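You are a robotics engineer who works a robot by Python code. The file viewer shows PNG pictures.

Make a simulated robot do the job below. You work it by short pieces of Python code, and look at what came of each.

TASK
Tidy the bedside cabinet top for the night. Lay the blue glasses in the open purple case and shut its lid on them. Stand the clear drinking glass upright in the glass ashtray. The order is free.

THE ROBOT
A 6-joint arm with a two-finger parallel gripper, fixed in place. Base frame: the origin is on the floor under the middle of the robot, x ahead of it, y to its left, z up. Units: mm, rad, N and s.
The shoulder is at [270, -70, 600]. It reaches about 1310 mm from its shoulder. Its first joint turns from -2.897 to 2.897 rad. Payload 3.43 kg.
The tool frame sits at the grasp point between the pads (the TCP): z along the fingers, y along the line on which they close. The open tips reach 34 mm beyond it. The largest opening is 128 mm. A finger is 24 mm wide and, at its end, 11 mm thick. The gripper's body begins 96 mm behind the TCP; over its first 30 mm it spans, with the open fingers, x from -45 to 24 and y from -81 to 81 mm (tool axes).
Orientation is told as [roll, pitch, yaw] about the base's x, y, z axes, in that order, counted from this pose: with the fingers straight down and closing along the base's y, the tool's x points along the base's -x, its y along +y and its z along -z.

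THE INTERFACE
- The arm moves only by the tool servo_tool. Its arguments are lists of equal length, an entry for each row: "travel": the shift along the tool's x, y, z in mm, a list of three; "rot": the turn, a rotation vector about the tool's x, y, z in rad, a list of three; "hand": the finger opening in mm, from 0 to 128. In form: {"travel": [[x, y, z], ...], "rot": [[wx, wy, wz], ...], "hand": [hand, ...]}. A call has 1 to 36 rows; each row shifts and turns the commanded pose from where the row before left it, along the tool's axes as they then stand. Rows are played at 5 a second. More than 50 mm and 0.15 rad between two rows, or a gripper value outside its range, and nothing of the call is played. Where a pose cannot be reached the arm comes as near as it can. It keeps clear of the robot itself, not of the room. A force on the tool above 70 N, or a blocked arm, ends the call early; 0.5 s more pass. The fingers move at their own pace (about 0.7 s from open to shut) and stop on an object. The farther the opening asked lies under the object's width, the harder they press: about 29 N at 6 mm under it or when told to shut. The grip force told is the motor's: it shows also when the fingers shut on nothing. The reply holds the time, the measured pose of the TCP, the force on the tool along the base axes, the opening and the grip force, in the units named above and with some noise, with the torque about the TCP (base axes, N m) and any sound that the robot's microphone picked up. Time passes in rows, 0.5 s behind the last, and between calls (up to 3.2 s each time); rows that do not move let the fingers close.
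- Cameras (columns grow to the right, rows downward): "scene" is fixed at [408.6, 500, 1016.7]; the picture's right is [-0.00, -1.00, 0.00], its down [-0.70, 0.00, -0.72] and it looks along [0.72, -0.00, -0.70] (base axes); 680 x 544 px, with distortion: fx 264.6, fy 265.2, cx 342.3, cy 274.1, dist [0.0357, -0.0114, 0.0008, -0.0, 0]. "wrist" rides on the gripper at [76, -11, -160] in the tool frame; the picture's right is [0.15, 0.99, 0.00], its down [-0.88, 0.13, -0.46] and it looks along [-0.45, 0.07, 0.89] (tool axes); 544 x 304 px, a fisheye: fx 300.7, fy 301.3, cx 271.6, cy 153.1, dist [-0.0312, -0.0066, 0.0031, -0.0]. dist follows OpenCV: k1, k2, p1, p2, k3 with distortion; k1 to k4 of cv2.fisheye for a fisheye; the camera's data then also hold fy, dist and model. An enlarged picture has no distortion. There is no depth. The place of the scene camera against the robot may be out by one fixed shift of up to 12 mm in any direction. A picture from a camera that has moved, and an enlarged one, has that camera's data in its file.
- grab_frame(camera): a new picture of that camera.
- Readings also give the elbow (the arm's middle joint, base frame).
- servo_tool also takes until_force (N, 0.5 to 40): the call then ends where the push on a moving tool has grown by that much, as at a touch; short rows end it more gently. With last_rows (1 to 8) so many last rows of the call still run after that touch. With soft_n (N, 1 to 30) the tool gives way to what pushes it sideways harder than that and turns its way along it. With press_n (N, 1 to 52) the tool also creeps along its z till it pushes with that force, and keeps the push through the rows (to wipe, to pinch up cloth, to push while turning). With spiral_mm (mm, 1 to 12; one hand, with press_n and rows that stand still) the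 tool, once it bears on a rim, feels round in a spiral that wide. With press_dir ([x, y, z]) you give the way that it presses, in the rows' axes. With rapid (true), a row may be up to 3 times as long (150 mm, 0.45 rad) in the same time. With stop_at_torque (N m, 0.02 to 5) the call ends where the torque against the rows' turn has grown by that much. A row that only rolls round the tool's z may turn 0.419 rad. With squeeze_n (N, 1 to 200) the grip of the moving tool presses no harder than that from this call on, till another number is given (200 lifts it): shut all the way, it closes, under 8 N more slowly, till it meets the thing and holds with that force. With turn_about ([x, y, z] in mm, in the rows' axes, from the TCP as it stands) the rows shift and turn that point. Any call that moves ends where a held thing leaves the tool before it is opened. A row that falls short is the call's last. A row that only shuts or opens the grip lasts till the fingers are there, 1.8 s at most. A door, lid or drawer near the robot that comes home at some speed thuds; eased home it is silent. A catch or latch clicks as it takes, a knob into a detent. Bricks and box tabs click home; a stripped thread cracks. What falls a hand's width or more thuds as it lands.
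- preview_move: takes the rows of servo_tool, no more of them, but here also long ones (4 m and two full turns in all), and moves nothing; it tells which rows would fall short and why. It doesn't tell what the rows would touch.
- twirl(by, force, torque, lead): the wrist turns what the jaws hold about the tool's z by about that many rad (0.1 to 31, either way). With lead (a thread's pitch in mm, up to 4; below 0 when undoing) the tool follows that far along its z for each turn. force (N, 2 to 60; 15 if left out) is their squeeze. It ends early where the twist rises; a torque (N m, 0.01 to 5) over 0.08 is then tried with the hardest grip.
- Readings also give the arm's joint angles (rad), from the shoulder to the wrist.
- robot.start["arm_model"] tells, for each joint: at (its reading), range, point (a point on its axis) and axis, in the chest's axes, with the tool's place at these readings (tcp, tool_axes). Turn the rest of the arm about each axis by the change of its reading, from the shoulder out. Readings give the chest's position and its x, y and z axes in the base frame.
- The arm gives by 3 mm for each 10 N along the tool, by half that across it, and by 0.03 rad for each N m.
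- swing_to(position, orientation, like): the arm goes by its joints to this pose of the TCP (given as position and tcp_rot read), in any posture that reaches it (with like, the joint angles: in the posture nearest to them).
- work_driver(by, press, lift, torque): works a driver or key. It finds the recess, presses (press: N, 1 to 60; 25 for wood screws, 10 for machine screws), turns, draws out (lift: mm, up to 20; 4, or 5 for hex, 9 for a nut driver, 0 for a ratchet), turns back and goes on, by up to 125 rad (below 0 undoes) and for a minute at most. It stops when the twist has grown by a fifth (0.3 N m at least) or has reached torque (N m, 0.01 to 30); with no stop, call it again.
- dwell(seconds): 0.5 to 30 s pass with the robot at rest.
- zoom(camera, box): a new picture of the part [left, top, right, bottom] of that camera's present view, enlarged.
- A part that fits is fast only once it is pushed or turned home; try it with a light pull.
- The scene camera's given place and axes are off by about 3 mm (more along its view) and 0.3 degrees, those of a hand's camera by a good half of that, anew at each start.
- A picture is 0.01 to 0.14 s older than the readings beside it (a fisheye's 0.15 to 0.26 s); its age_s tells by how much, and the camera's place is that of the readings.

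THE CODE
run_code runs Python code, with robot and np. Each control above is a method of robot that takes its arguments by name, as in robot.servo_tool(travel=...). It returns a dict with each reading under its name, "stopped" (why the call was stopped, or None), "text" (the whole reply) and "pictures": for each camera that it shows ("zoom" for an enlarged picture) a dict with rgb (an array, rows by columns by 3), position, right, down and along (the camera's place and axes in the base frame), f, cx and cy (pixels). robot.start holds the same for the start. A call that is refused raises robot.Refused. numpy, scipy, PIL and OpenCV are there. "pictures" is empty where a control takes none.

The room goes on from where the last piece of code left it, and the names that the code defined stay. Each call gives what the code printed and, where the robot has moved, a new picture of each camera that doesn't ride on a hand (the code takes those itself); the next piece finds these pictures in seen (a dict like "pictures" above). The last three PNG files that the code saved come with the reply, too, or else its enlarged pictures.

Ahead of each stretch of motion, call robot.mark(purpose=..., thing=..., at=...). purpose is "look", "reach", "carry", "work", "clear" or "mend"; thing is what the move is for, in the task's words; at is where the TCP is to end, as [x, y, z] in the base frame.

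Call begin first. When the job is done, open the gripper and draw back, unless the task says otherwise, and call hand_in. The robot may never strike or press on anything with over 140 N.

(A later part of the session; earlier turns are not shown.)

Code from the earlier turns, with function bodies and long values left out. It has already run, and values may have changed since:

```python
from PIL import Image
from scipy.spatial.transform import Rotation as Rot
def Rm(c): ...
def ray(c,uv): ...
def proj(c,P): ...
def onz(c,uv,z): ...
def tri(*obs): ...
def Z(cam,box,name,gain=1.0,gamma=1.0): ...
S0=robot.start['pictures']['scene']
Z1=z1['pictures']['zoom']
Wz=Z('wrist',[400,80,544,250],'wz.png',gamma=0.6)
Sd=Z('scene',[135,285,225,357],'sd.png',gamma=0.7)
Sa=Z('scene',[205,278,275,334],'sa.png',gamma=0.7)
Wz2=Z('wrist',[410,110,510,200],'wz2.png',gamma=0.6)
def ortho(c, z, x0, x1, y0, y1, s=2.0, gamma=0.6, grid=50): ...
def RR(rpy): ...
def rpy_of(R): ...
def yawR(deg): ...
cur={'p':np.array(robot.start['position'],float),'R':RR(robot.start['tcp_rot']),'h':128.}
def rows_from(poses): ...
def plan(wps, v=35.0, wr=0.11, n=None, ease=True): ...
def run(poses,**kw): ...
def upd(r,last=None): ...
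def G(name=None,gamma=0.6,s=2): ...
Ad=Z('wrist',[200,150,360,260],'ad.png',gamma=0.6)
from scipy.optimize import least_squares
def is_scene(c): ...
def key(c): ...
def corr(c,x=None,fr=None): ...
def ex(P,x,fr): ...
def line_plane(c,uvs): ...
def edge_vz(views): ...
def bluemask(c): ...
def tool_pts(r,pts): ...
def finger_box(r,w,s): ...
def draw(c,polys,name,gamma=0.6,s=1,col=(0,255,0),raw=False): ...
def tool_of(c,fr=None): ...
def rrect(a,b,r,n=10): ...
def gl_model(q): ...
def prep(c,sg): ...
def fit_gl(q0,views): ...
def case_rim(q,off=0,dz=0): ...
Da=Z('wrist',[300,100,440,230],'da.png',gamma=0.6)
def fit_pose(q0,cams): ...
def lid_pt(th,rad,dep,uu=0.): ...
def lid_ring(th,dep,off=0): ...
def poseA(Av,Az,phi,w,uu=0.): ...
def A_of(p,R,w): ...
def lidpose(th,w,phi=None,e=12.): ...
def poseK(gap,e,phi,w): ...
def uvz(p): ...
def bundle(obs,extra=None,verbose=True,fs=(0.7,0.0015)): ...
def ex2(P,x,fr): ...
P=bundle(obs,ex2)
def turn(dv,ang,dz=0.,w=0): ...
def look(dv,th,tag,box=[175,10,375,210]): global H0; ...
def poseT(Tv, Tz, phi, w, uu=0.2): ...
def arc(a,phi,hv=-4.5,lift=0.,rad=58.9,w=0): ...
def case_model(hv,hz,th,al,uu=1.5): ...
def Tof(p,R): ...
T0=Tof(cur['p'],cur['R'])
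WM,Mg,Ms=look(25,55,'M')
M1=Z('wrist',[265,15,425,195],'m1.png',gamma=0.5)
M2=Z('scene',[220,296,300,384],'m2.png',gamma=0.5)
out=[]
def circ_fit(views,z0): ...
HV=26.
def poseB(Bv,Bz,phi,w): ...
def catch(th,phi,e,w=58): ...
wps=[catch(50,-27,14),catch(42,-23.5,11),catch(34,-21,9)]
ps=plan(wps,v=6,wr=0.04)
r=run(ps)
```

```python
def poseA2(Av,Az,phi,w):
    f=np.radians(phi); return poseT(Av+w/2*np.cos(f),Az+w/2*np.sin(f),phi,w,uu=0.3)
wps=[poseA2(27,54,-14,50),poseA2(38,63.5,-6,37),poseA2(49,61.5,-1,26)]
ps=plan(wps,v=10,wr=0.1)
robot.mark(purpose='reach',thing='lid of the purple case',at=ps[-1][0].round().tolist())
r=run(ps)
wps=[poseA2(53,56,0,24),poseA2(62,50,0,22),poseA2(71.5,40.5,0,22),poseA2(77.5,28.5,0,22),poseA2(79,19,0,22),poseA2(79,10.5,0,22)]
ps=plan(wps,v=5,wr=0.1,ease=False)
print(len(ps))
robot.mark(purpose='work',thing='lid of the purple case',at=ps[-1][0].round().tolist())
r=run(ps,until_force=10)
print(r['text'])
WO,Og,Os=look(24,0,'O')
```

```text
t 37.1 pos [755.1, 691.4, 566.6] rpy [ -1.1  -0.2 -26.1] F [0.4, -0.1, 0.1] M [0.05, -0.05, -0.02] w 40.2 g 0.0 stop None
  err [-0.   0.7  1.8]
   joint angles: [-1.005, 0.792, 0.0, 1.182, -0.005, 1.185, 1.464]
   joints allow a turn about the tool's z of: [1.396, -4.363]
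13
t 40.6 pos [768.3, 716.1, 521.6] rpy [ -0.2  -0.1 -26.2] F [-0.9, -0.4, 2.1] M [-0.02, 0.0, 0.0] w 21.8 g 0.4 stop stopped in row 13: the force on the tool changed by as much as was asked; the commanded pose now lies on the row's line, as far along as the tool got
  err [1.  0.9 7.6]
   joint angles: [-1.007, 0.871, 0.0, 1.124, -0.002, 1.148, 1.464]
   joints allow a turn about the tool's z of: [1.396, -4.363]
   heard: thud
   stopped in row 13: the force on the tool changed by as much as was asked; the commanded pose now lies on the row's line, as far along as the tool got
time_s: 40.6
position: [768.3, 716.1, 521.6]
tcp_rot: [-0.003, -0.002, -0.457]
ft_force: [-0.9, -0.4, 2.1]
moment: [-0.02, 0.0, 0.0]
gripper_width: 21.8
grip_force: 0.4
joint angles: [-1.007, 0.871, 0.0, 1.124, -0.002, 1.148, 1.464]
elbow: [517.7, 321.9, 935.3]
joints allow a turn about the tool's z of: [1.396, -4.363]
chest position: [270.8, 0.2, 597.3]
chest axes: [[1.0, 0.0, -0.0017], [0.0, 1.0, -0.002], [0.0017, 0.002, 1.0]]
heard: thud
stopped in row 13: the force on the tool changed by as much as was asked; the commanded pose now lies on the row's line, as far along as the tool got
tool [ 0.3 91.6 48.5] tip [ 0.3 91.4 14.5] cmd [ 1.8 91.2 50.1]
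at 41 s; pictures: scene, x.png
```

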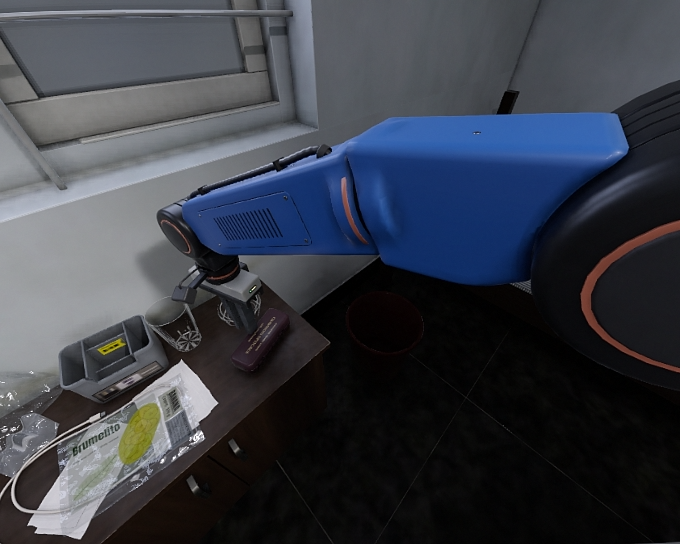

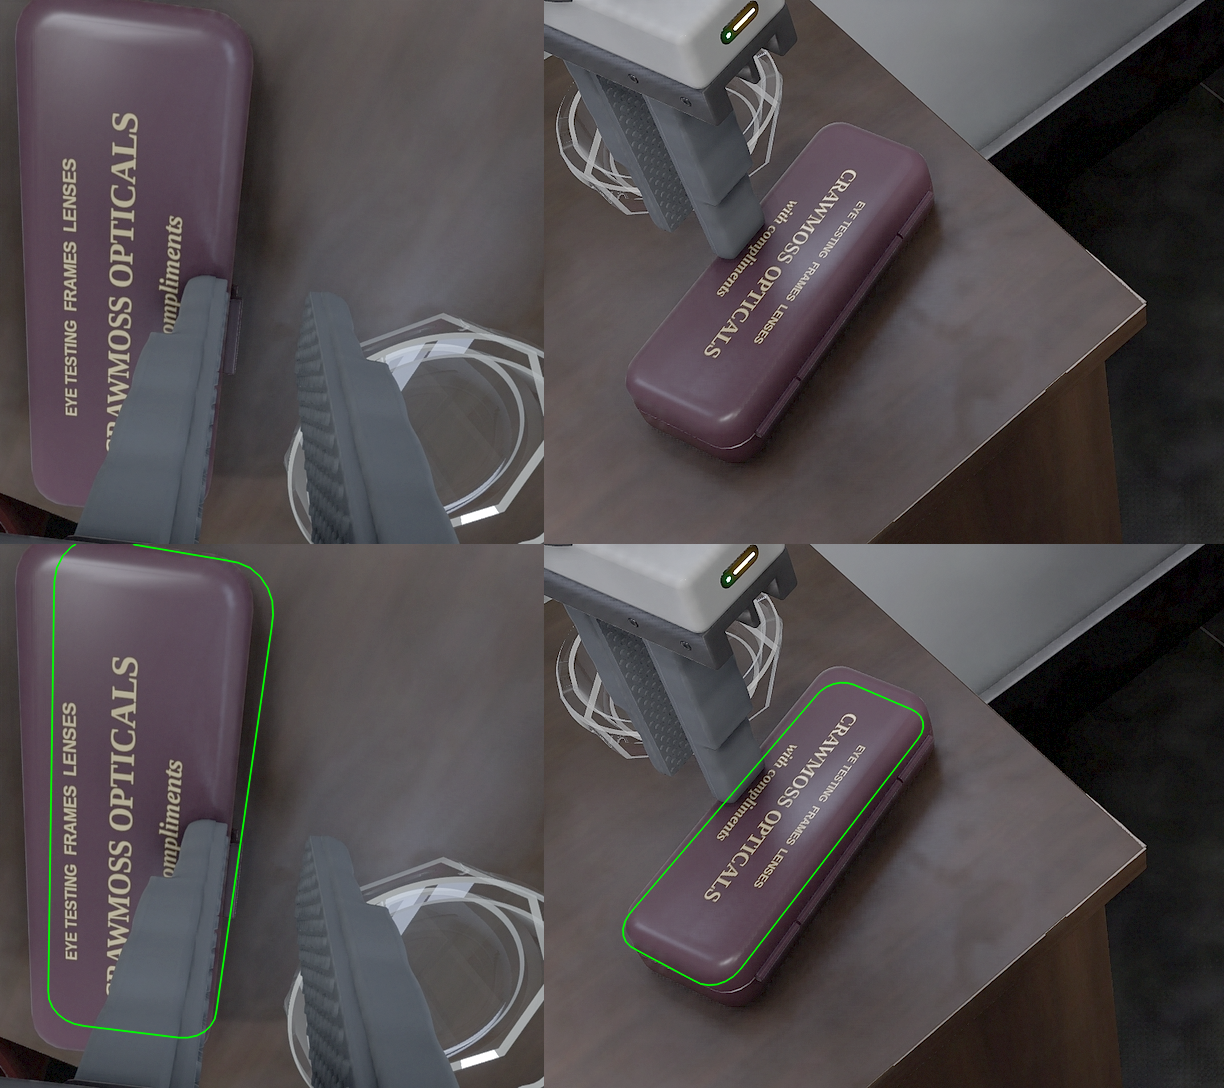

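```python
rO=r
O1=Z('scene',[228,345,272,380],'o1.png',gamma=0.5)
O2=Z('wrist',[235,15,295,165],'o2.png',gamma=0.5)
O3=Z('scene',[258,303,302,338],'o3.png',gamma=0.5)
```

```text
at 41 s; pictures: o1.png, o2.png, o3.png
```

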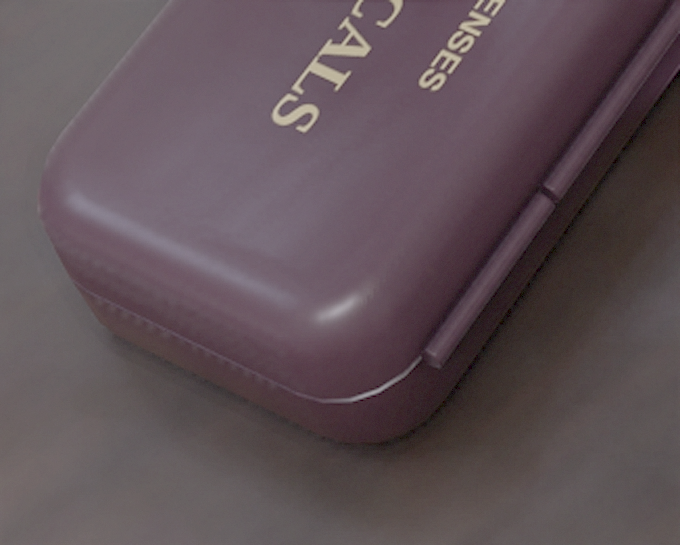

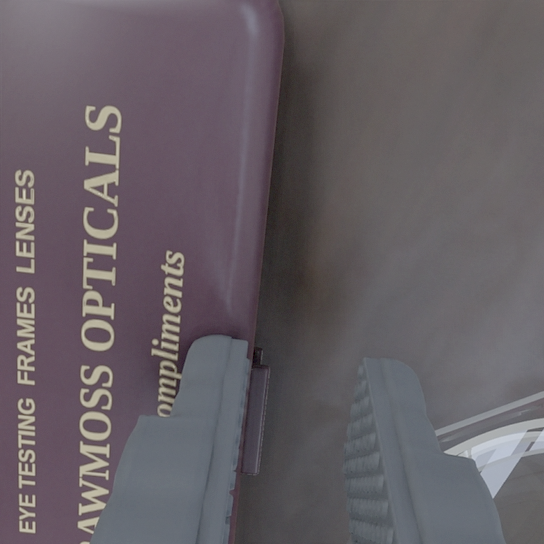

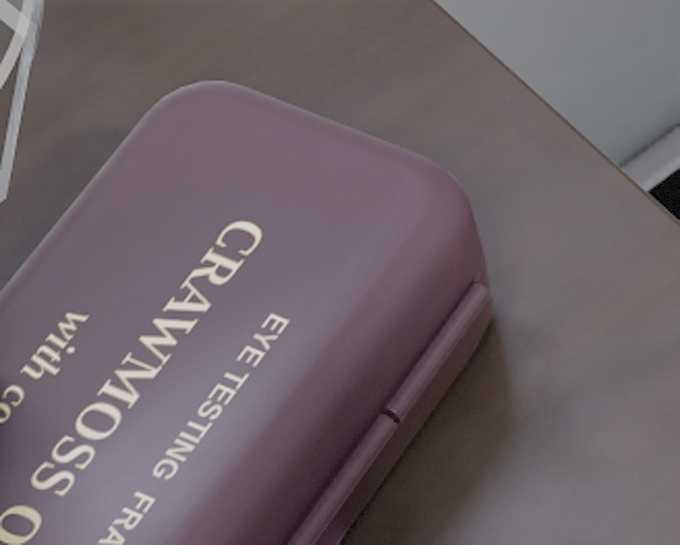

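```python
print('glass rim',circ_fit([(Sd,[(300,85),(360,100),(384,145),(350,220),(260,283),(160,306),(100,292),(74,245),(110,170),(200,104)]),(Wz,[(351,455),(375,420),(420,403),(455,404),(470,422),(450,452),(410,471),(368,474)])],570))
print('glass base',circ_fit([(Sd,[(330,493),(378,500),(440,477),(478,442),(494,402),(480,367)]),(Wz2,[(381,455),(385,440),(412,417),(452,404),(478,408)]),(Ad,[(359,325),(362,305),(376,290),(400,277),(440,277),(455,284)])],452))
a=np.array([np.cos(np.pi/4),np.sin(np.pi/4),0]); b=np.array([-a[1],a[0],0])
GC=np.array([754.7,858.4,448.5])
St=S0
Image.fromarray(ortho(corr(Z1),535,640,860,780,1000,s=3.5,grid=20)).save('o1.png')
Image.fromarray(ortho(corr(Wz),535,640,860,780,1000,s=3.5,grid=20)).save('o2.png')
O4=Z('scene',[50,285,210,413],'o3.png',gamma=0.6)
```

```text
glass rim (array([753.2, 856.2, 570.5,  38. ]), np.float64(2.2))
glass base (array([754.3, 858. , 451.2,  26.8]), np.float64(0.9))
at 41 s; pictures: o1.png, o2.png, o3.png
```

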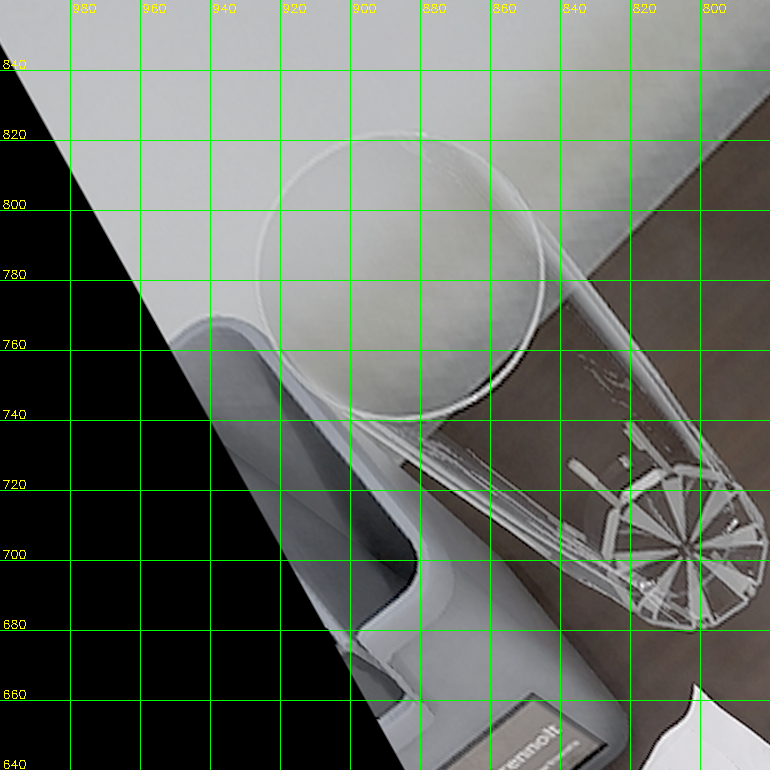

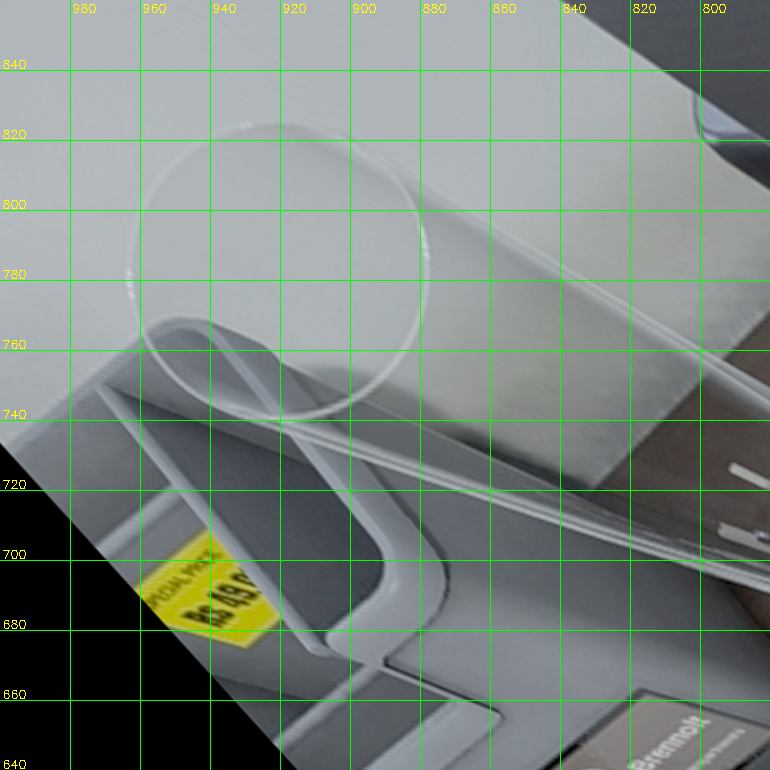

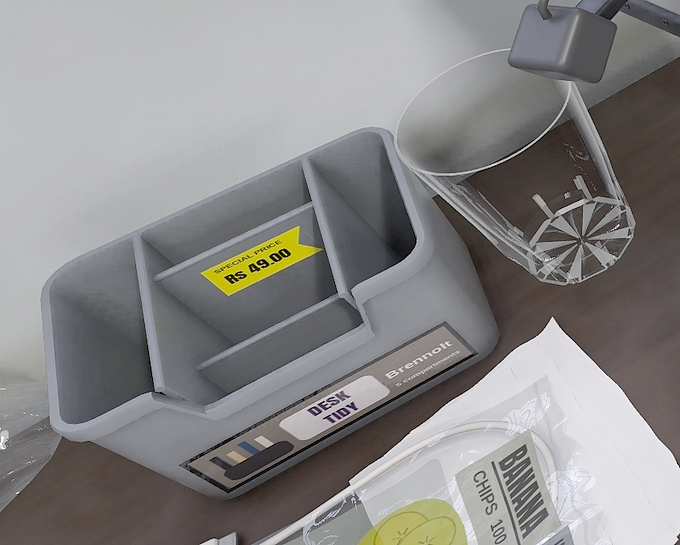

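```python
robot.mark(purpose='reach',thing='clear drinking glass',at=[754,858,583])
wps=[(cur['p']+[0,1,30],yawR(-25),26),((764,738,598),yawR(-13),52),((759,790,624),yawR(12),84),((755,852,624),yawR(34),102)]
ps=plan(wps,v=26,wr=0.11)
print(len(ps)); print(robot.preview_move(**rows_from(ps))['text'])
for p,R,w_ in ps:
    tips=[p+R@np.array([sx*12,s*(w_/2+d),34]) for sx in (-1,1) for s in (-1,1) for d in (0,13)]
    print(p.round(),round(w_),'tip z',round(p[2]-34),'nearest to glass axis',round(min(np.hypot(*(t-GC)[:2]) for t in tips)))
r=run(ps)
WP=G('wp.png')
Pg=Z('wrist',[175,60,395,240],'pg.png',gamma=0.6)
Ps=Z('scene',[100,260,330,444],'ps.png',gamma=0.6)
print(tool_of(WP)[0].round(1),cur['p'].round(1))
```

```text
14
would fall short: row 13 (row 13: the arm is stretched; short by 9.0 mm and 0.052 rad; no clear posture reaches the last pose from here; it does with the tool turned by [0.506, -0.105, 0.0] rad about the base axes)
[768. 716. 526.] 22 tip z 492 nearest to glass axis 116
[768. 716. 539.] 24 tip z 505 nearest to glass axis 115
[768. 719. 561.] 29 tip z 527 nearest to glass axis 111
[766. 729. 586.] 43 tip z 552 nearest to glass axis 93
[764. 741. 601.] 55 tip z 567 nearest to glass axis 75
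[762. 753. 610.] 64 tip z 576 nearest to glass axis 60
[761. 765. 618.] 71 tip z 584 nearest to glass axis 46
[760. 778. 622.] 78 tip z 588 nearest to glass axis 30
[759. 791. 624.] 85 tip z 590 nearest to glass axis 11
[758. 807. 624.] 90 tip z 590 nearest to glass axis 5
[757. 823. 624.] 95 tip z 590 nearest to glass axis 15
[756. 839. 624.] 99 tip z 590 nearest to glass axis 32
[755. 849. 624.] 101 tip z 590 nearest to glass axis 43
[755. 852. 624.] 102 tip z 590 nearest to glass axis 46
t 43.8 pos [754.7, 840.9, 623.0] rpy [ 0.1 -0.2 29.6] F [0.4, 0.1, 0.1] M [-0.03, 0.01, 0.01] w 101.7 g 0.0 stop None
  err [ -0.3 -11.1  -1. ]
   joint angles: [-1.082, 1.227, 0.0, 0.173, 0.0, 1.737, 0.565]
   out of reach, approached as far as the arm can: row 13 (row 13: the arm is stretched; short by 11.0 mm and 0.052 rad)
   joints allow a turn about the tool's z of: [2.443, -3.491]
[752.7 839.3 622.7] [755. 852. 624.]
at 44 s; pictures: scene, wp.png, pg.png, ps.png
```

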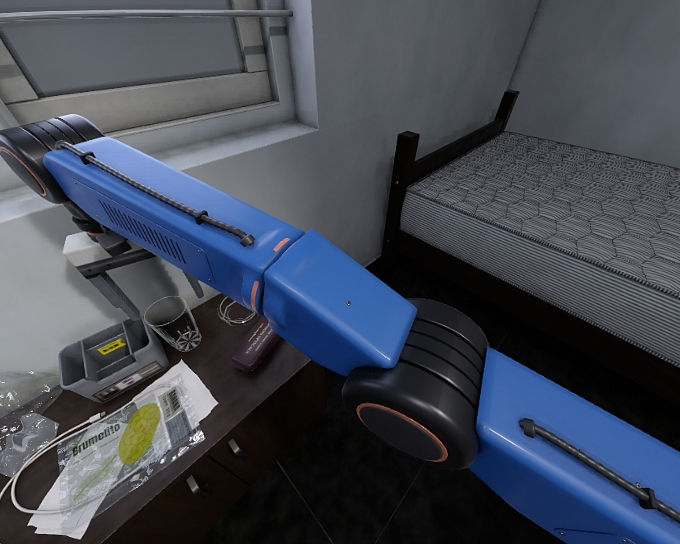

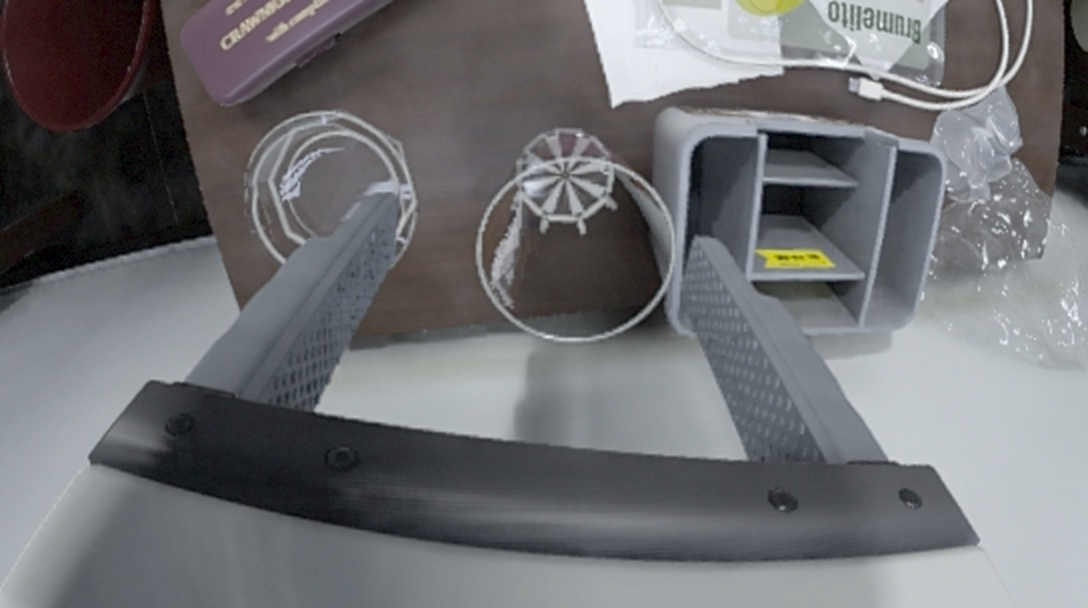

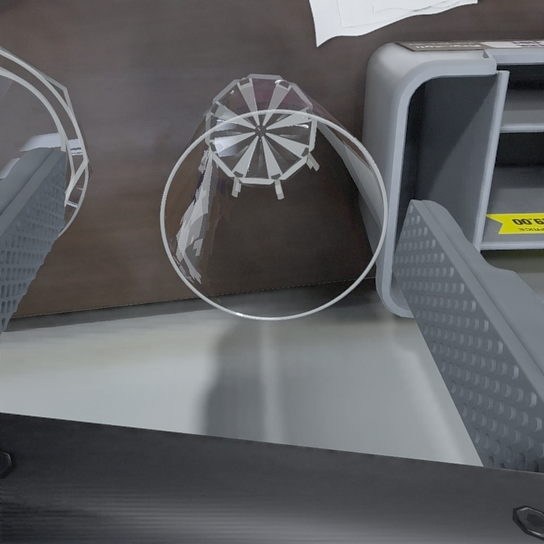

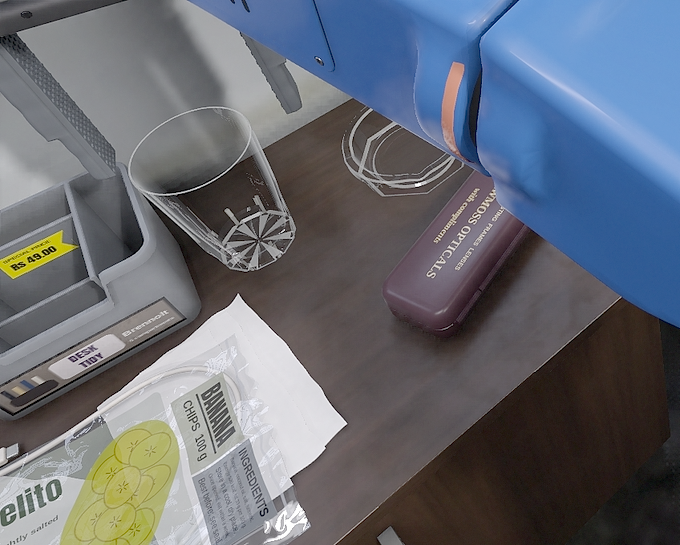

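```python
rP=r
print(robot.preview_move(travel=[[0,0,0]],rot=[[0,0,0]],hand=[102])['text'])
print(robot.preview_move(travel=[[0,0,0],[-3,4,0],[-3,4,0]],rot=[[0,0,0]]*3,hand=[102]*3)['text'])
Pa=Z('wrist',[105,35,225,155],'pa.png',gamma=0.6)
Pc=Z('wrist',[80,0,210,70],'pc.png',gamma=0.5)
print('star',tri((corr(Pg),(261,128)),(corr(Sd),(402,424)),(corr(Wz2),(434,447))), onz(corr(Pg),(261,128),451).round(1))
print('paper',onz(corr(Pg),(317,47),P['paper'][2]).round(1),P['paper'].round(1))
rimS=(Sd,[(300,85),(360,100),(384,145),(350,220),(260,283),(160,306),(100,292),(74,245),(110,170),(200,104)])
rimP=(Pg,[(275,111),(350,135),(386,212),(355,285),(272,318),(195,290),(162,218),(190,150)])
print('rim',circ_fit([rimS,rimP],570))
print('tidy divider near',tri((corr(Pg),(503,71)),(corr(O4),(346,294))))
print('tidy label',tri((corr(Pg),(487,214)),(corr(O4),(322,249))),tri((corr(Pg),(499,234)),(corr(O4),(299,227))))
print('tidy inner corner',tri((corr(Pg),(418,86)),(corr(O4),(413,250))))
for z in (540,548):
    print(z,[((onz(corr(Pg),p,z)-GC)@np.c_[a,b]).round(1) for p in [(391,110),(387,200),(381,290)]],[((onz(corr(O4),p,z)-GC)@np.c_[a,b]).round(1) for p in [(425,235),(392,145)]])
print('back edge',[((onz(corr(Pg),p,448.5)-GC)@np.c_[a,b]).round(1) for p in [(30,317),(200,298),(360,279)]])
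```

```text
every row is in reach
would fall short: row 2, 3 (row 2: the arm is stretched; short by 4.0 mm and 0.0 rad; no clear posture reaches the last pose from here; it does with the tool turned by [0.506, -0.14, 0.0] rad about the base axes)
star (array([753.1, 856.3, 453.3]), array([0.4, 0.6, 0.6])) [753.2 856.5 451. ]
paper [707.4 852.3 455.7] [706.5 852.  455.7]
rim (array([753.9, 856.9, 569.6,  37.7]), np.float64(0.6))
tidy divider near (array([670.4, 890.9, 544.3]), array([0.2, 0.2]))
tidy label (array([711.6, 942.5, 513.6]), array([0.4, 0.4])) (array([713. , 943.6, 531.2]), array([0.3, 0.3]))
tidy inner corner (array([691.6, 871.3, 545.7]), array([0.3, 0.3]))
540 [array([-27. ,  45.3]), array([ 6.9, 43.2]), array([45.4, 40.1])] [array([-25.2,  48.1]), array([41. , 41.6])]
548 [array([-29.1,  43.7]), array([ 3.7, 41.7]), array([40.9, 38.7])] [array([-33.3,  47.1]), array([31.7, 40.6])]
back edge [array([  89.9, -141.8]), array([ 89.7, -44.2]), array([88.8, 45.3])]
at 44 s; pictures: scene, pa.png, pc.png
```

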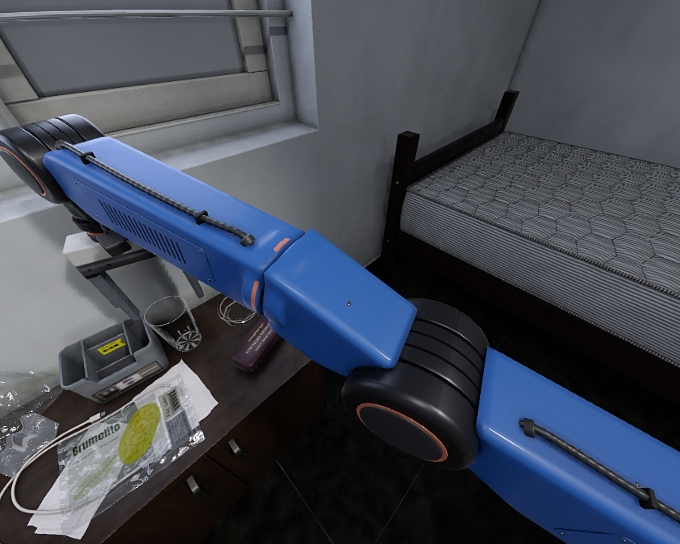

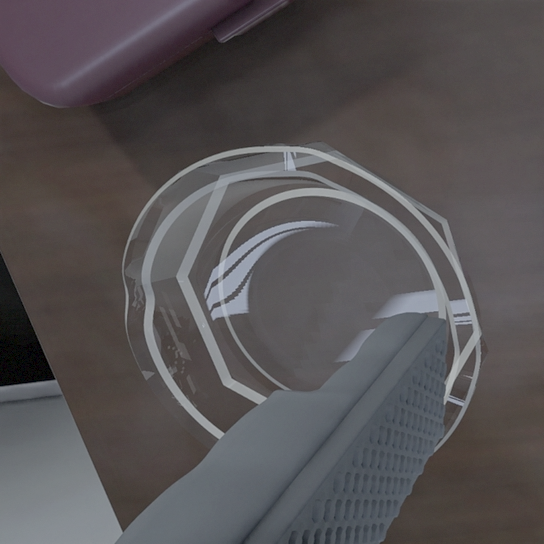

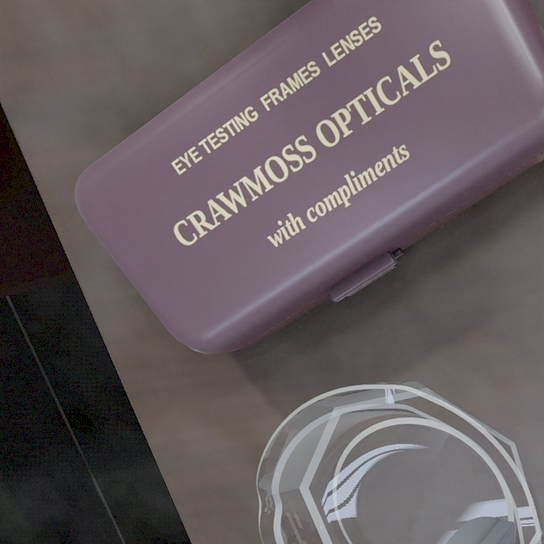

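```python
pc,Rc=tool_of(WP)
cur['p']=(pc*0.65+0.35*np.array(rP['position'])); cur['R']=Rot.from_matrix(np.array([Rc,RR(rP['tcp_rot'])])).mean().as_matrix(); cur['h']=102
print(cur['p'].round(1),np.degrees(rpy_of(cur['R'])).round(2))
RG=RR(np.radians([0,-12,45])); tg=RG[:,2]
RIM=np.array([753.8,857,570.]); PG=RIM-15*tg; print(PG.round(1))
wps=[((749,847,620),RR(np.radians([0,-7.5,39.5])),99),(PG-23*tg,RG,96)]
ps=plan(wps,v=12,wr=0.07)
pv=robot.preview_move(**rows_from(ps+[(PG,RG,96)]))['text']; print(len(ps),pv)
robot.mark(purpose='reach',thing='clear drinking glass',at=PG.round().tolist())
if pv.startswith('every'):
    r=run(ps)
    WQ=G()
    Qg=Z('wrist',[175,50,395,240],'qg.png',gamma=0.6)
    Qs=Z('scene',[100,250,250,370],'qs.png',gamma=0.6)
    pq,Rq=tool_of(WQ); print(pq.round(1),np.degrees(rpy_of(Rq)).round(2),cur['p'].round(1))
```

```text
[753.4 839.9 622.8] [ 0.09 -0.12 29.59]
[751.6 854.8 584.7]
7 every row is in reach
t 45.6 pos [747.8, 849.9, 606.6] rpy [  0.  -12.1  45. ] F [-0.1, 0.4, 0.0] M [0.0, 0.02, 0.01] w 95.7 g 0.1 stop None
  err [-0.4 -1.5 -0.6]
   joint angles: [-1.108, 0.962, 0.0, 0.77, -0.072, 1.208, 0.34]
   joints allow a turn about the tool's z of: [2.618, -3.316]
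[748.4 850.4 606.3] [  0.02 -12.02  45.06] [748.2 851.4 607.2]
at 46 s; pictures: scene, qg.png, qs.png
```

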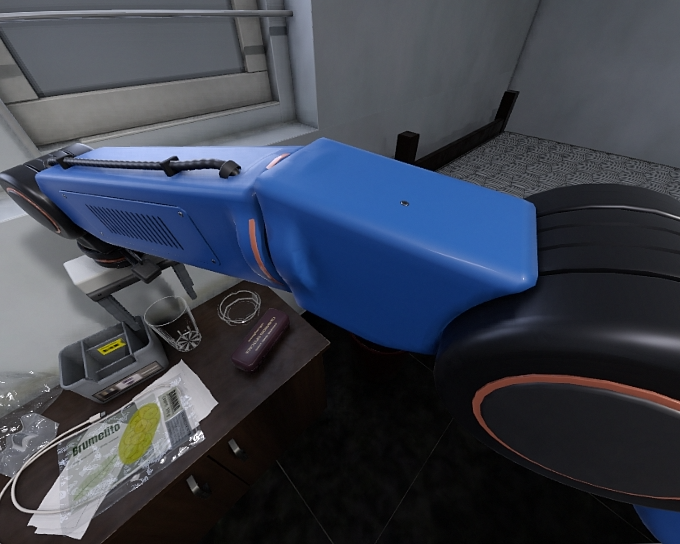

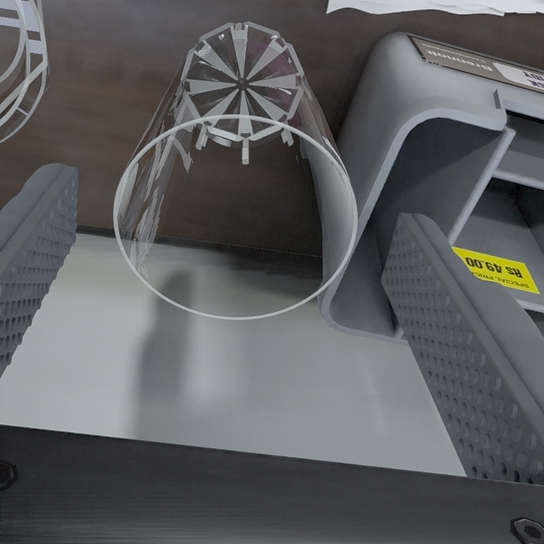

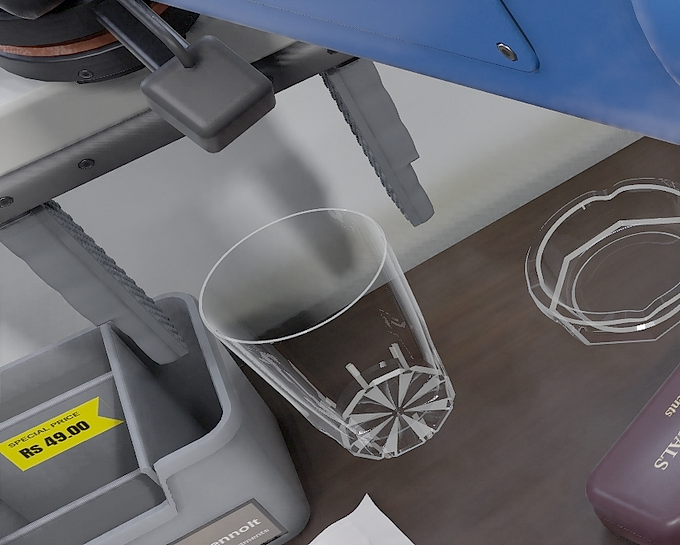

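```python
rimQ=(Qg,[(240,116),(315,146),(355,215),(325,283),(236,318),(150,285),(115,215),(150,150)])
q,e=circ_fit([rimS,rimQ],570); print(q,e,'in tool',(Rq.T@(q[:3]-pq)).round(1))
rel=Rq.T@(q[:3]-pq)
PG2=cur['p']+cur['R']@(rel-[0,0,15.]); print(PG2.round(1))
assert np.linalg.norm(PG2-PG)<4
ps=plan([(PG2,RG,94)],v=5,ease=False)
r=run(ps,until_force=4)
if not r['stopped']:
    r=run([(PG2,RG,0)],squeeze_n=16)
WR=G()
Rg=Z('wrist',[175,50,395,240],'rg.png',gamma=0.6)
Rs=Z('scene',[100,250,250,370],'rs.png',gamma=0.6)
pr,Rr_=tool_of(WR); print(pr.round(1),cur['p'].round(1))
```

```text
[757.8 860.8 564.8  38.2] 0.7 in tool [-5.   0.7 43.5]
[755.4 859.6 580.3]
Traceback (most recent call last):
  File "code47", line 6, in <module>
    assert np.linalg.norm(PG2-PG)<4
           ^^^^^^^^^^^^^^^^^^^^^^^^
AssertionError
at 46 s; pictures: none, as the robot has not moved
```

```python
rimW=(Wz,[(351,455),(375,420),(420,403),(455,404),(470,422),(450,452),(410,471),(368,474)])
for vs in ([rimS,rimP,rimQ,rimW],[rimP,rimQ]): print(circ_fit(vs,570))
for nm,(c,pts) in dict(Q=rimQ,P=rimP,S=rimS).items():
    for z in (566,570):
        p=onz(corr(c),pts,z); s=least_squares(lambda q:np.hypot(p[:,0]-q[0],p[:,1]-q[1])-q[2],[754,857,38]); print(nm,z,s.x.round(1))
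print('star',onz(corr(Qg),(242,83),452).round(1))
print('tidy divider',tri((corr(Pg),(503,71)),(corr(O4),(346,294)),(corr(Qg),(513,130))))
```

```text
(array([754.3, 857.5, 569.5,  37.7]), np.float64(2.5))
(array([751.9, 854.3, 577.5,  35.7]), np.float64(1.1))
Q 566 [757.3 860.   37.8]
Q 570 [755.6 858.   37. ]
P 566 [754.8 858.1  38.2]
P 570 [753.6 856.9  37.5]
S 566 [756.8 859.9  38.2]
S 570 [753.7 856.6  37.8]
star [755.9 858.4 452. ]
tidy divider (array([671. , 891.8, 543.9]), array([1. , 0.4, 1.4]))
at 46 s; pictures: none, as the robot has not moved
```

```python
PG2=np.array([752.4,856.2,585.2])
ps=plan([(PG2,RG,94)],v=5,ease=False)
r=run(ps,until_force=4)
if not r['stopped']:
    r=run([(PG2,RG,0)],squeeze_n=16)
WR=G()
Rg=Z('wrist',[175,50,395,240],'rg.png',gamma=0.6)
Rs=Z('scene',[100,250,250,370],'rs.png',gamma=0.6)
pr,Rr_=tool_of(WR); print(pr.round(1),cur['p'].round(1))
```

```text
t 47.1 pos [752.3, 854.9, 585.8] rpy [  0.1 -11.9  45. ] F [-0.1, -0.7, 0.9] M [-0.01, -0.03, 0.0] w 94.9 g 0.0 stop None
  err [-0.1 -1.3  0.6]
   joint angles: [-1.105, 0.991, 0.0, 0.756, -0.072, 1.197, 0.339]
   joints allow a turn about the tool's z of: [2.618, -3.316]
t 48.9 pos [752.2, 855.1, 586.2] rpy [  0.1 -12.1  45.1] F [0.2, -0.4, 0.9] M [0.07, 0.03, 0.03] w 76.1 g 13.7 stop None
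  err [-0.2 -1.1  1. ]
   mean force: [-0.27, -0.18, 0.33]
   joint angles: [-1.105, 0.99, 0.0, 0.757, -0.07, 1.194, 0.339]
   joints allow a turn about the tool's z of: [2.618, -3.316]
[752.6 854.9 584.9] [752.4 856.2 585.2]
at 49 s; pictures: scene, rg.png, rs.png
```

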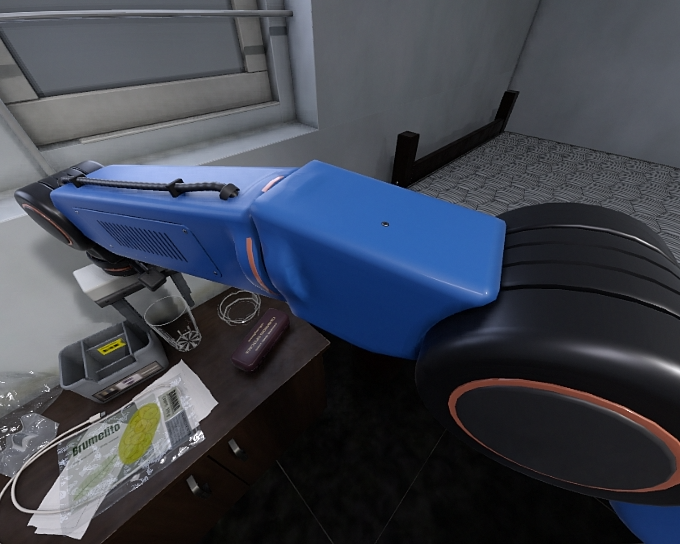

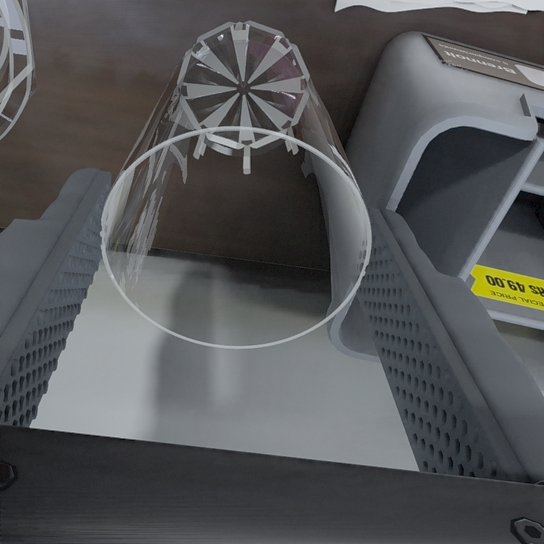

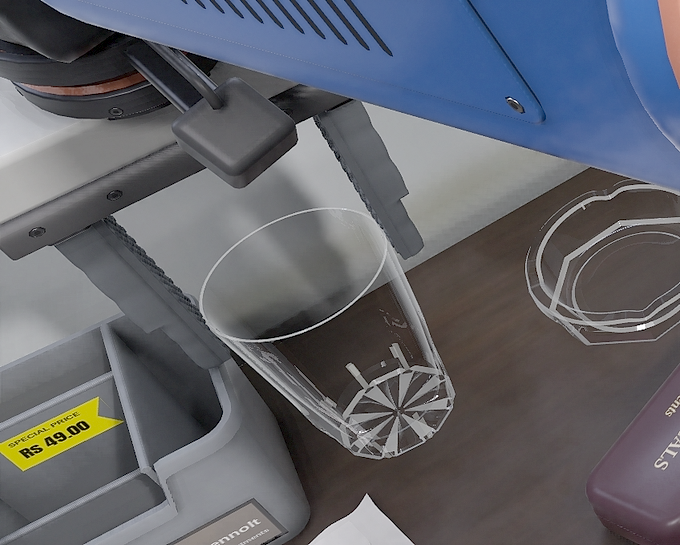

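```python
fl=[(Sa,[(390,225),(480,254),(493,300),(440,395),(340,434),(260,425),(226,360),(280,262)]),(Da,[(350,178),(440,215),(453,265),(400,355),(300,388),(225,365),(202,300),(260,208)]),(Pa,[(320,192),(400,227),(440,295),(245,212),(222,275),(245,350)])]
ri=[(Sa,[(380,126),(470,156),(505,205),(480,295),(290,396),(185,372),(148,295),(200,187)]),(Da,[(420,190),(520,222),(530,385),(380,478),(270,470),(210,425),(196,340)]),(Pa,[(260,175),(170,215),(146,280),(165,380),(380,205),(450,300)])]
f1=circ_fit(fl,452); f2=circ_fit(ri,478); print(f1,f2)
AC=(f1[0][:2]+f2[0][:2])/2; D=np.r_[AC-[754.3,857.5],0]; print(AC,D)
assert np.linalg.norm(AC-[843.5,758.3])<4
PA=PG2+D
robot.mark(purpose='carry',thing='clear drinking glass',at=(PA+[0,0,6]).round().tolist())
wps=[(PG2+0.02*D+[0,0,22],RG,0),(PG2+0.2*D+[0,0,47],RG,0),(PG2+0.75*D+[0,0,52],RG,0),(PA+[0,0,41],RG,0)]
ps=plan(wps,v=18,wr=0.07)
pv=robot.preview_move(**rows_from(ps))['text']; print(len(ps),pv)
if pv.startswith('every'):
    r=run(ps)
    WS=G()
    Tg=Z('wrist',[185,40,375,200],'tg.png',gamma=0.6)
    Ts=Z('scene',[175,225,325,345],'ts.png',gamma=0.6)
    pt,Rt=tool_of(WS); print(pt.round(1),cur['p'].round(1))
```

```text
(array([840.5, 756.2, 451.1,  35.1]), np.float64(1.4)) (array([839.8, 756.7, 481.8,  45.2]), np.float64(1.4))
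[840.15 756.45] [  85.85 -101.05    0.  ]
12 every row is in reach
t 51.6 pos [839.8, 753.1, 623.5] rpy [ -0.1 -11.9  45. ] F [0.6, 0.9, -2.2] M [-0.01, 0.02, -0.01] w 76.0 g 14.2 stop None
  err [ 1.5 -2.1 -2.7]
   joint angles: [-0.976, 0.859, 0.0, 0.939, -0.044, 1.136, 0.204]
   joints allow a turn about the tool's z of: [2.793, -3.142]
[838.8 753.1 624.3] [838.2 755.2 626.2]
at 52 s; pictures: scene, tg.png, ts.png
```

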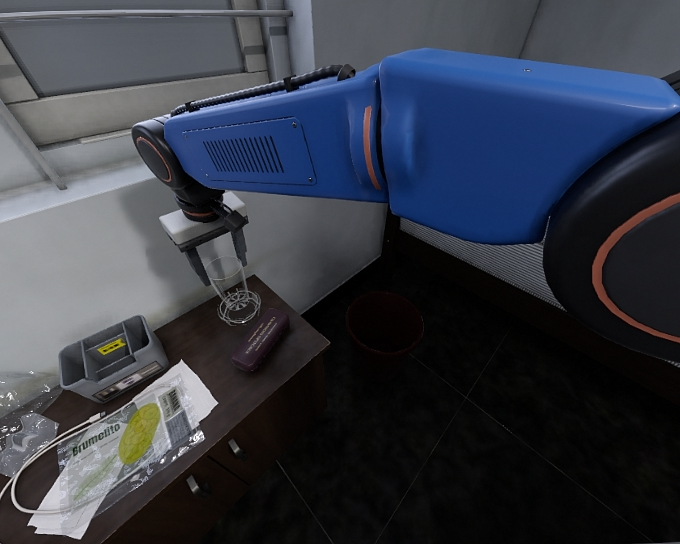

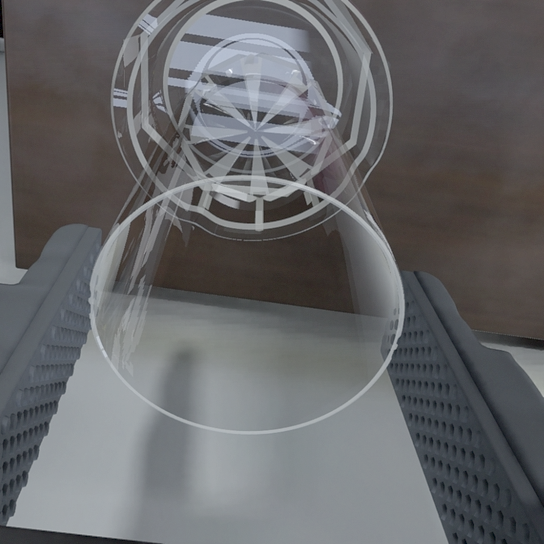

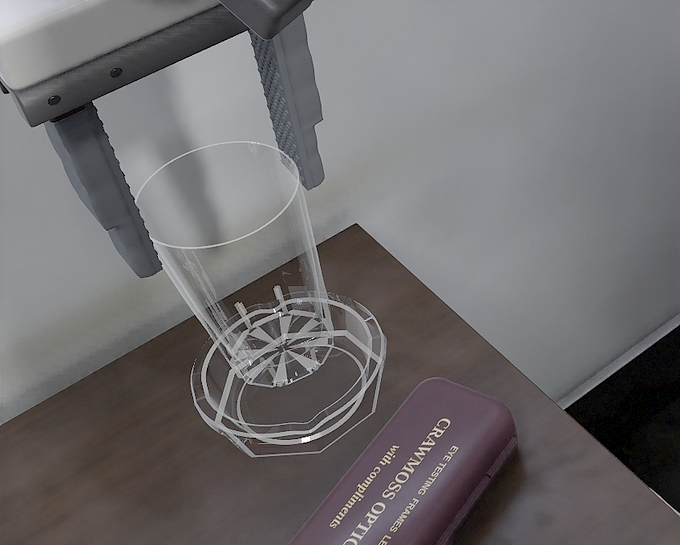

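```python
zs=451.5+(pt[2]-pr[2])
print('star before',onz(corr(Rg),(244,88),451.5).round(1),onz(corr(Rs),(398,411),451.5).round(1))
sw=onz(corr(Tg),(253,134),zs); ss=onz(corr(Ts),(283,345),zs); print('star',sw.round(1),ss.round(1))
def cfit(c,pts,z):
    p=onz(corr(c),pts,z); s=least_squares(lambda q:np.hypot(p[:,0]-q[0],p[:,1]-q[1])-q[2],[840,757,40]); return s.x.round(1)
print('ash rim scene',cfit(*ri[0],480),'floor scene',cfit(*fl[0],451))
print('ash outer wrist',cfit(Tg,[(112,105),(135,183),(243,240),(330,220),(392,105),(370,28),(130,35)],478),'floor',cfit(Tg,[(165,75),(185,22),(320,22),(340,80)],451))
```

```text
star before [755.2 858.5 451.5] [755.2 858.  451.5]
star [843.  756.9 491. ] [842.9 756.9 491. ]
ash rim scene [841.8 757.3  45.3] floor scene [840.6 755.8  35.4]
ash outer wrist [843.5 756.   52.2] floor [841.5 753.1  34.7]
at 52 s; pictures: none, as the robot has not moved
```

```python
p0=cur['p'].copy()
dz=np.cumsum([4,5,5,5,4,3,2,2,2,2,2,2,1.5,1.5])
ps=[(p0+[0,0,-d],RG,0) for d in dz]
r=run(ps,until_force=3)
print(r['text'].split('\n')[-1])
WU=G()
Ug=Z('wrist',[185,25,375,185],'ug.png',gamma=0.6)
Us=Z('scene',[185,235,305,335],'us.png',gamma=0.6)
pu,Ru=tool_of(WU); print(pu.round(1),cur['p'].round(1),'above pick height',(pu[2]-pr[2]).round(1))
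```

```text
t 54.4 pos [840.4, 753.8, 592.4] rpy [ -0.1 -12.   45.2] F [0.5, -0.5, -1.2] M [-0.01, -0.02, 0.01] w 76.0 g 13.7 stop stopped in row 11: the force on the tool changed by as much as was asked; the commanded pose now lies on the row's line, as far along as the tool got
  err [ 2.1 -1.4  7.2]
   joint angles: [-0.976, 0.869, 0.0, 0.984, -0.047, 1.08, 0.208]
   joints allow a turn about the tool's z of: [2.793, -3.142]
   stopped in row 11: the force on the tool changed by as much as was asked; the commanded pose now lies on the row's line, as far along as the tool got
stopped in row 11: the force on the tool changed by as much as was asked; the commanded pose now lies on the row's line, as far along as the tool got
[839.2 752.8 592.6] [840.4 753.8 592.4] above pick height 7.7
at 54 s; pictures: scene, ug.png, us.png
```

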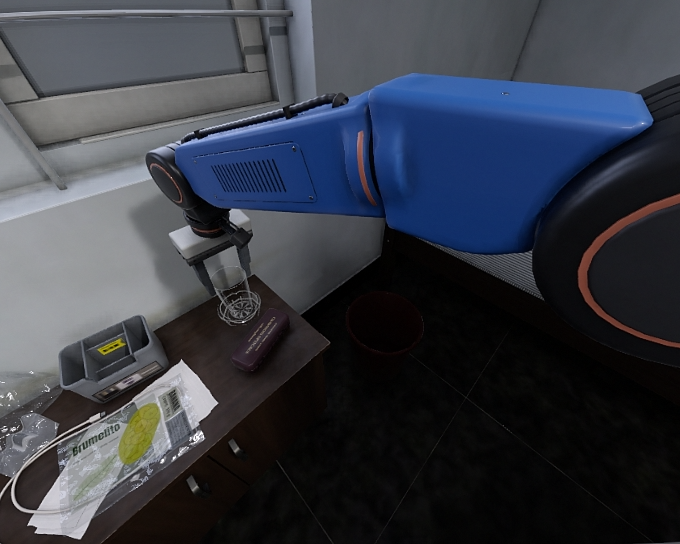

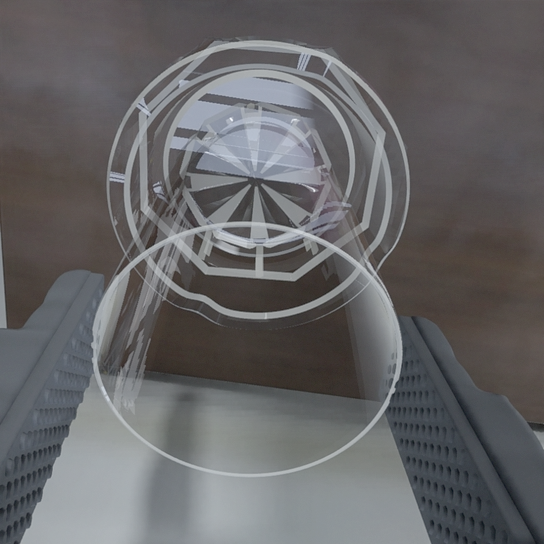

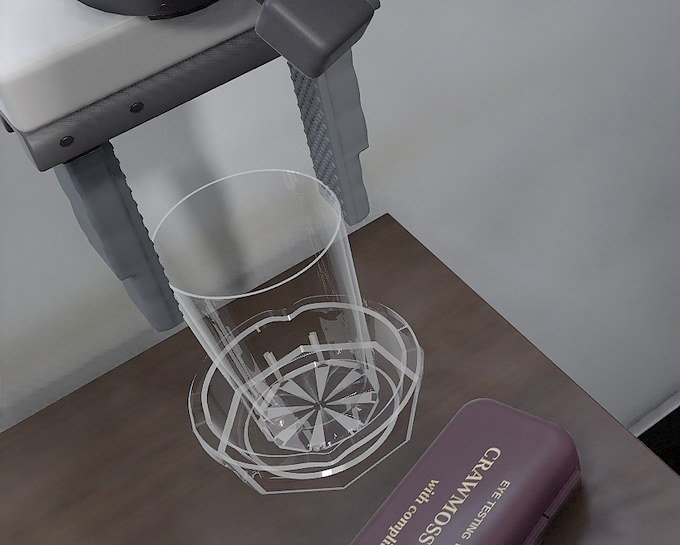

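```python
p0=cur['p'].copy(); R_=cur['R'].copy()
end=np.array([735,655,680.])
robot.mark(purpose='clear',thing='clear drinking glass',at=end.tolist())
r=run([(p0+[0,0,-0.5],R_,76),(p0+[0,0,-0.5],R_,98)][1:]+[(p0+[0,0,-0.5],R_,102)],squeeze_n=200)
if r['gripper_width']>90:
    ps=plan([(p0+[-3,-3,22],R_,106),(p0+[-16,-16,52],R_,112),(end,R_,120)],v=30)
    print(len(ps),robot.preview_move(**rows_from(ps))['text'])
    r=run(ps)
WV=G('wv.png')
Vs=Z('scene',[185,235,325,385],'vs.png',gamma=0.6)
Vg=Z('wrist',[170,0,370,200],'vg.png',gamma=0.55)
```

```text
t 55.1 pos [840.2, 753.9, 592.4] rpy [  0.  -11.8  45. ] F [0.1, 0.2, 0.8] M [0.0, -0.01, -0.03] w 102.0 g 0.0 stop None
  err [-0.2  0.1  0.5]
   joint angles: [-0.976, 0.871, 0.0, 0.981, -0.045, 1.084, 0.206]
   joints allow a turn about the tool's z of: [2.793, -3.142]
8 every row is in reach
t 57.6 pos [735.9, 653.6, 676.0] rpy [ -0.1 -12.1  45.1] F [0.1, -0.3, -0.2] M [-0.03, 0.0, -0.03] w 120.0 g 0.1 stop None
  err [ 0.9 -1.4 -4. ]
   joint angles: [-1.016, 0.552, 0.0, 1.398, -0.061, 0.986, 0.257]
   joints allow a turn about the tool's z of: [2.618, -3.142]
at 58 s; pictures: scene, wv.png, vs.png, vg.png
```

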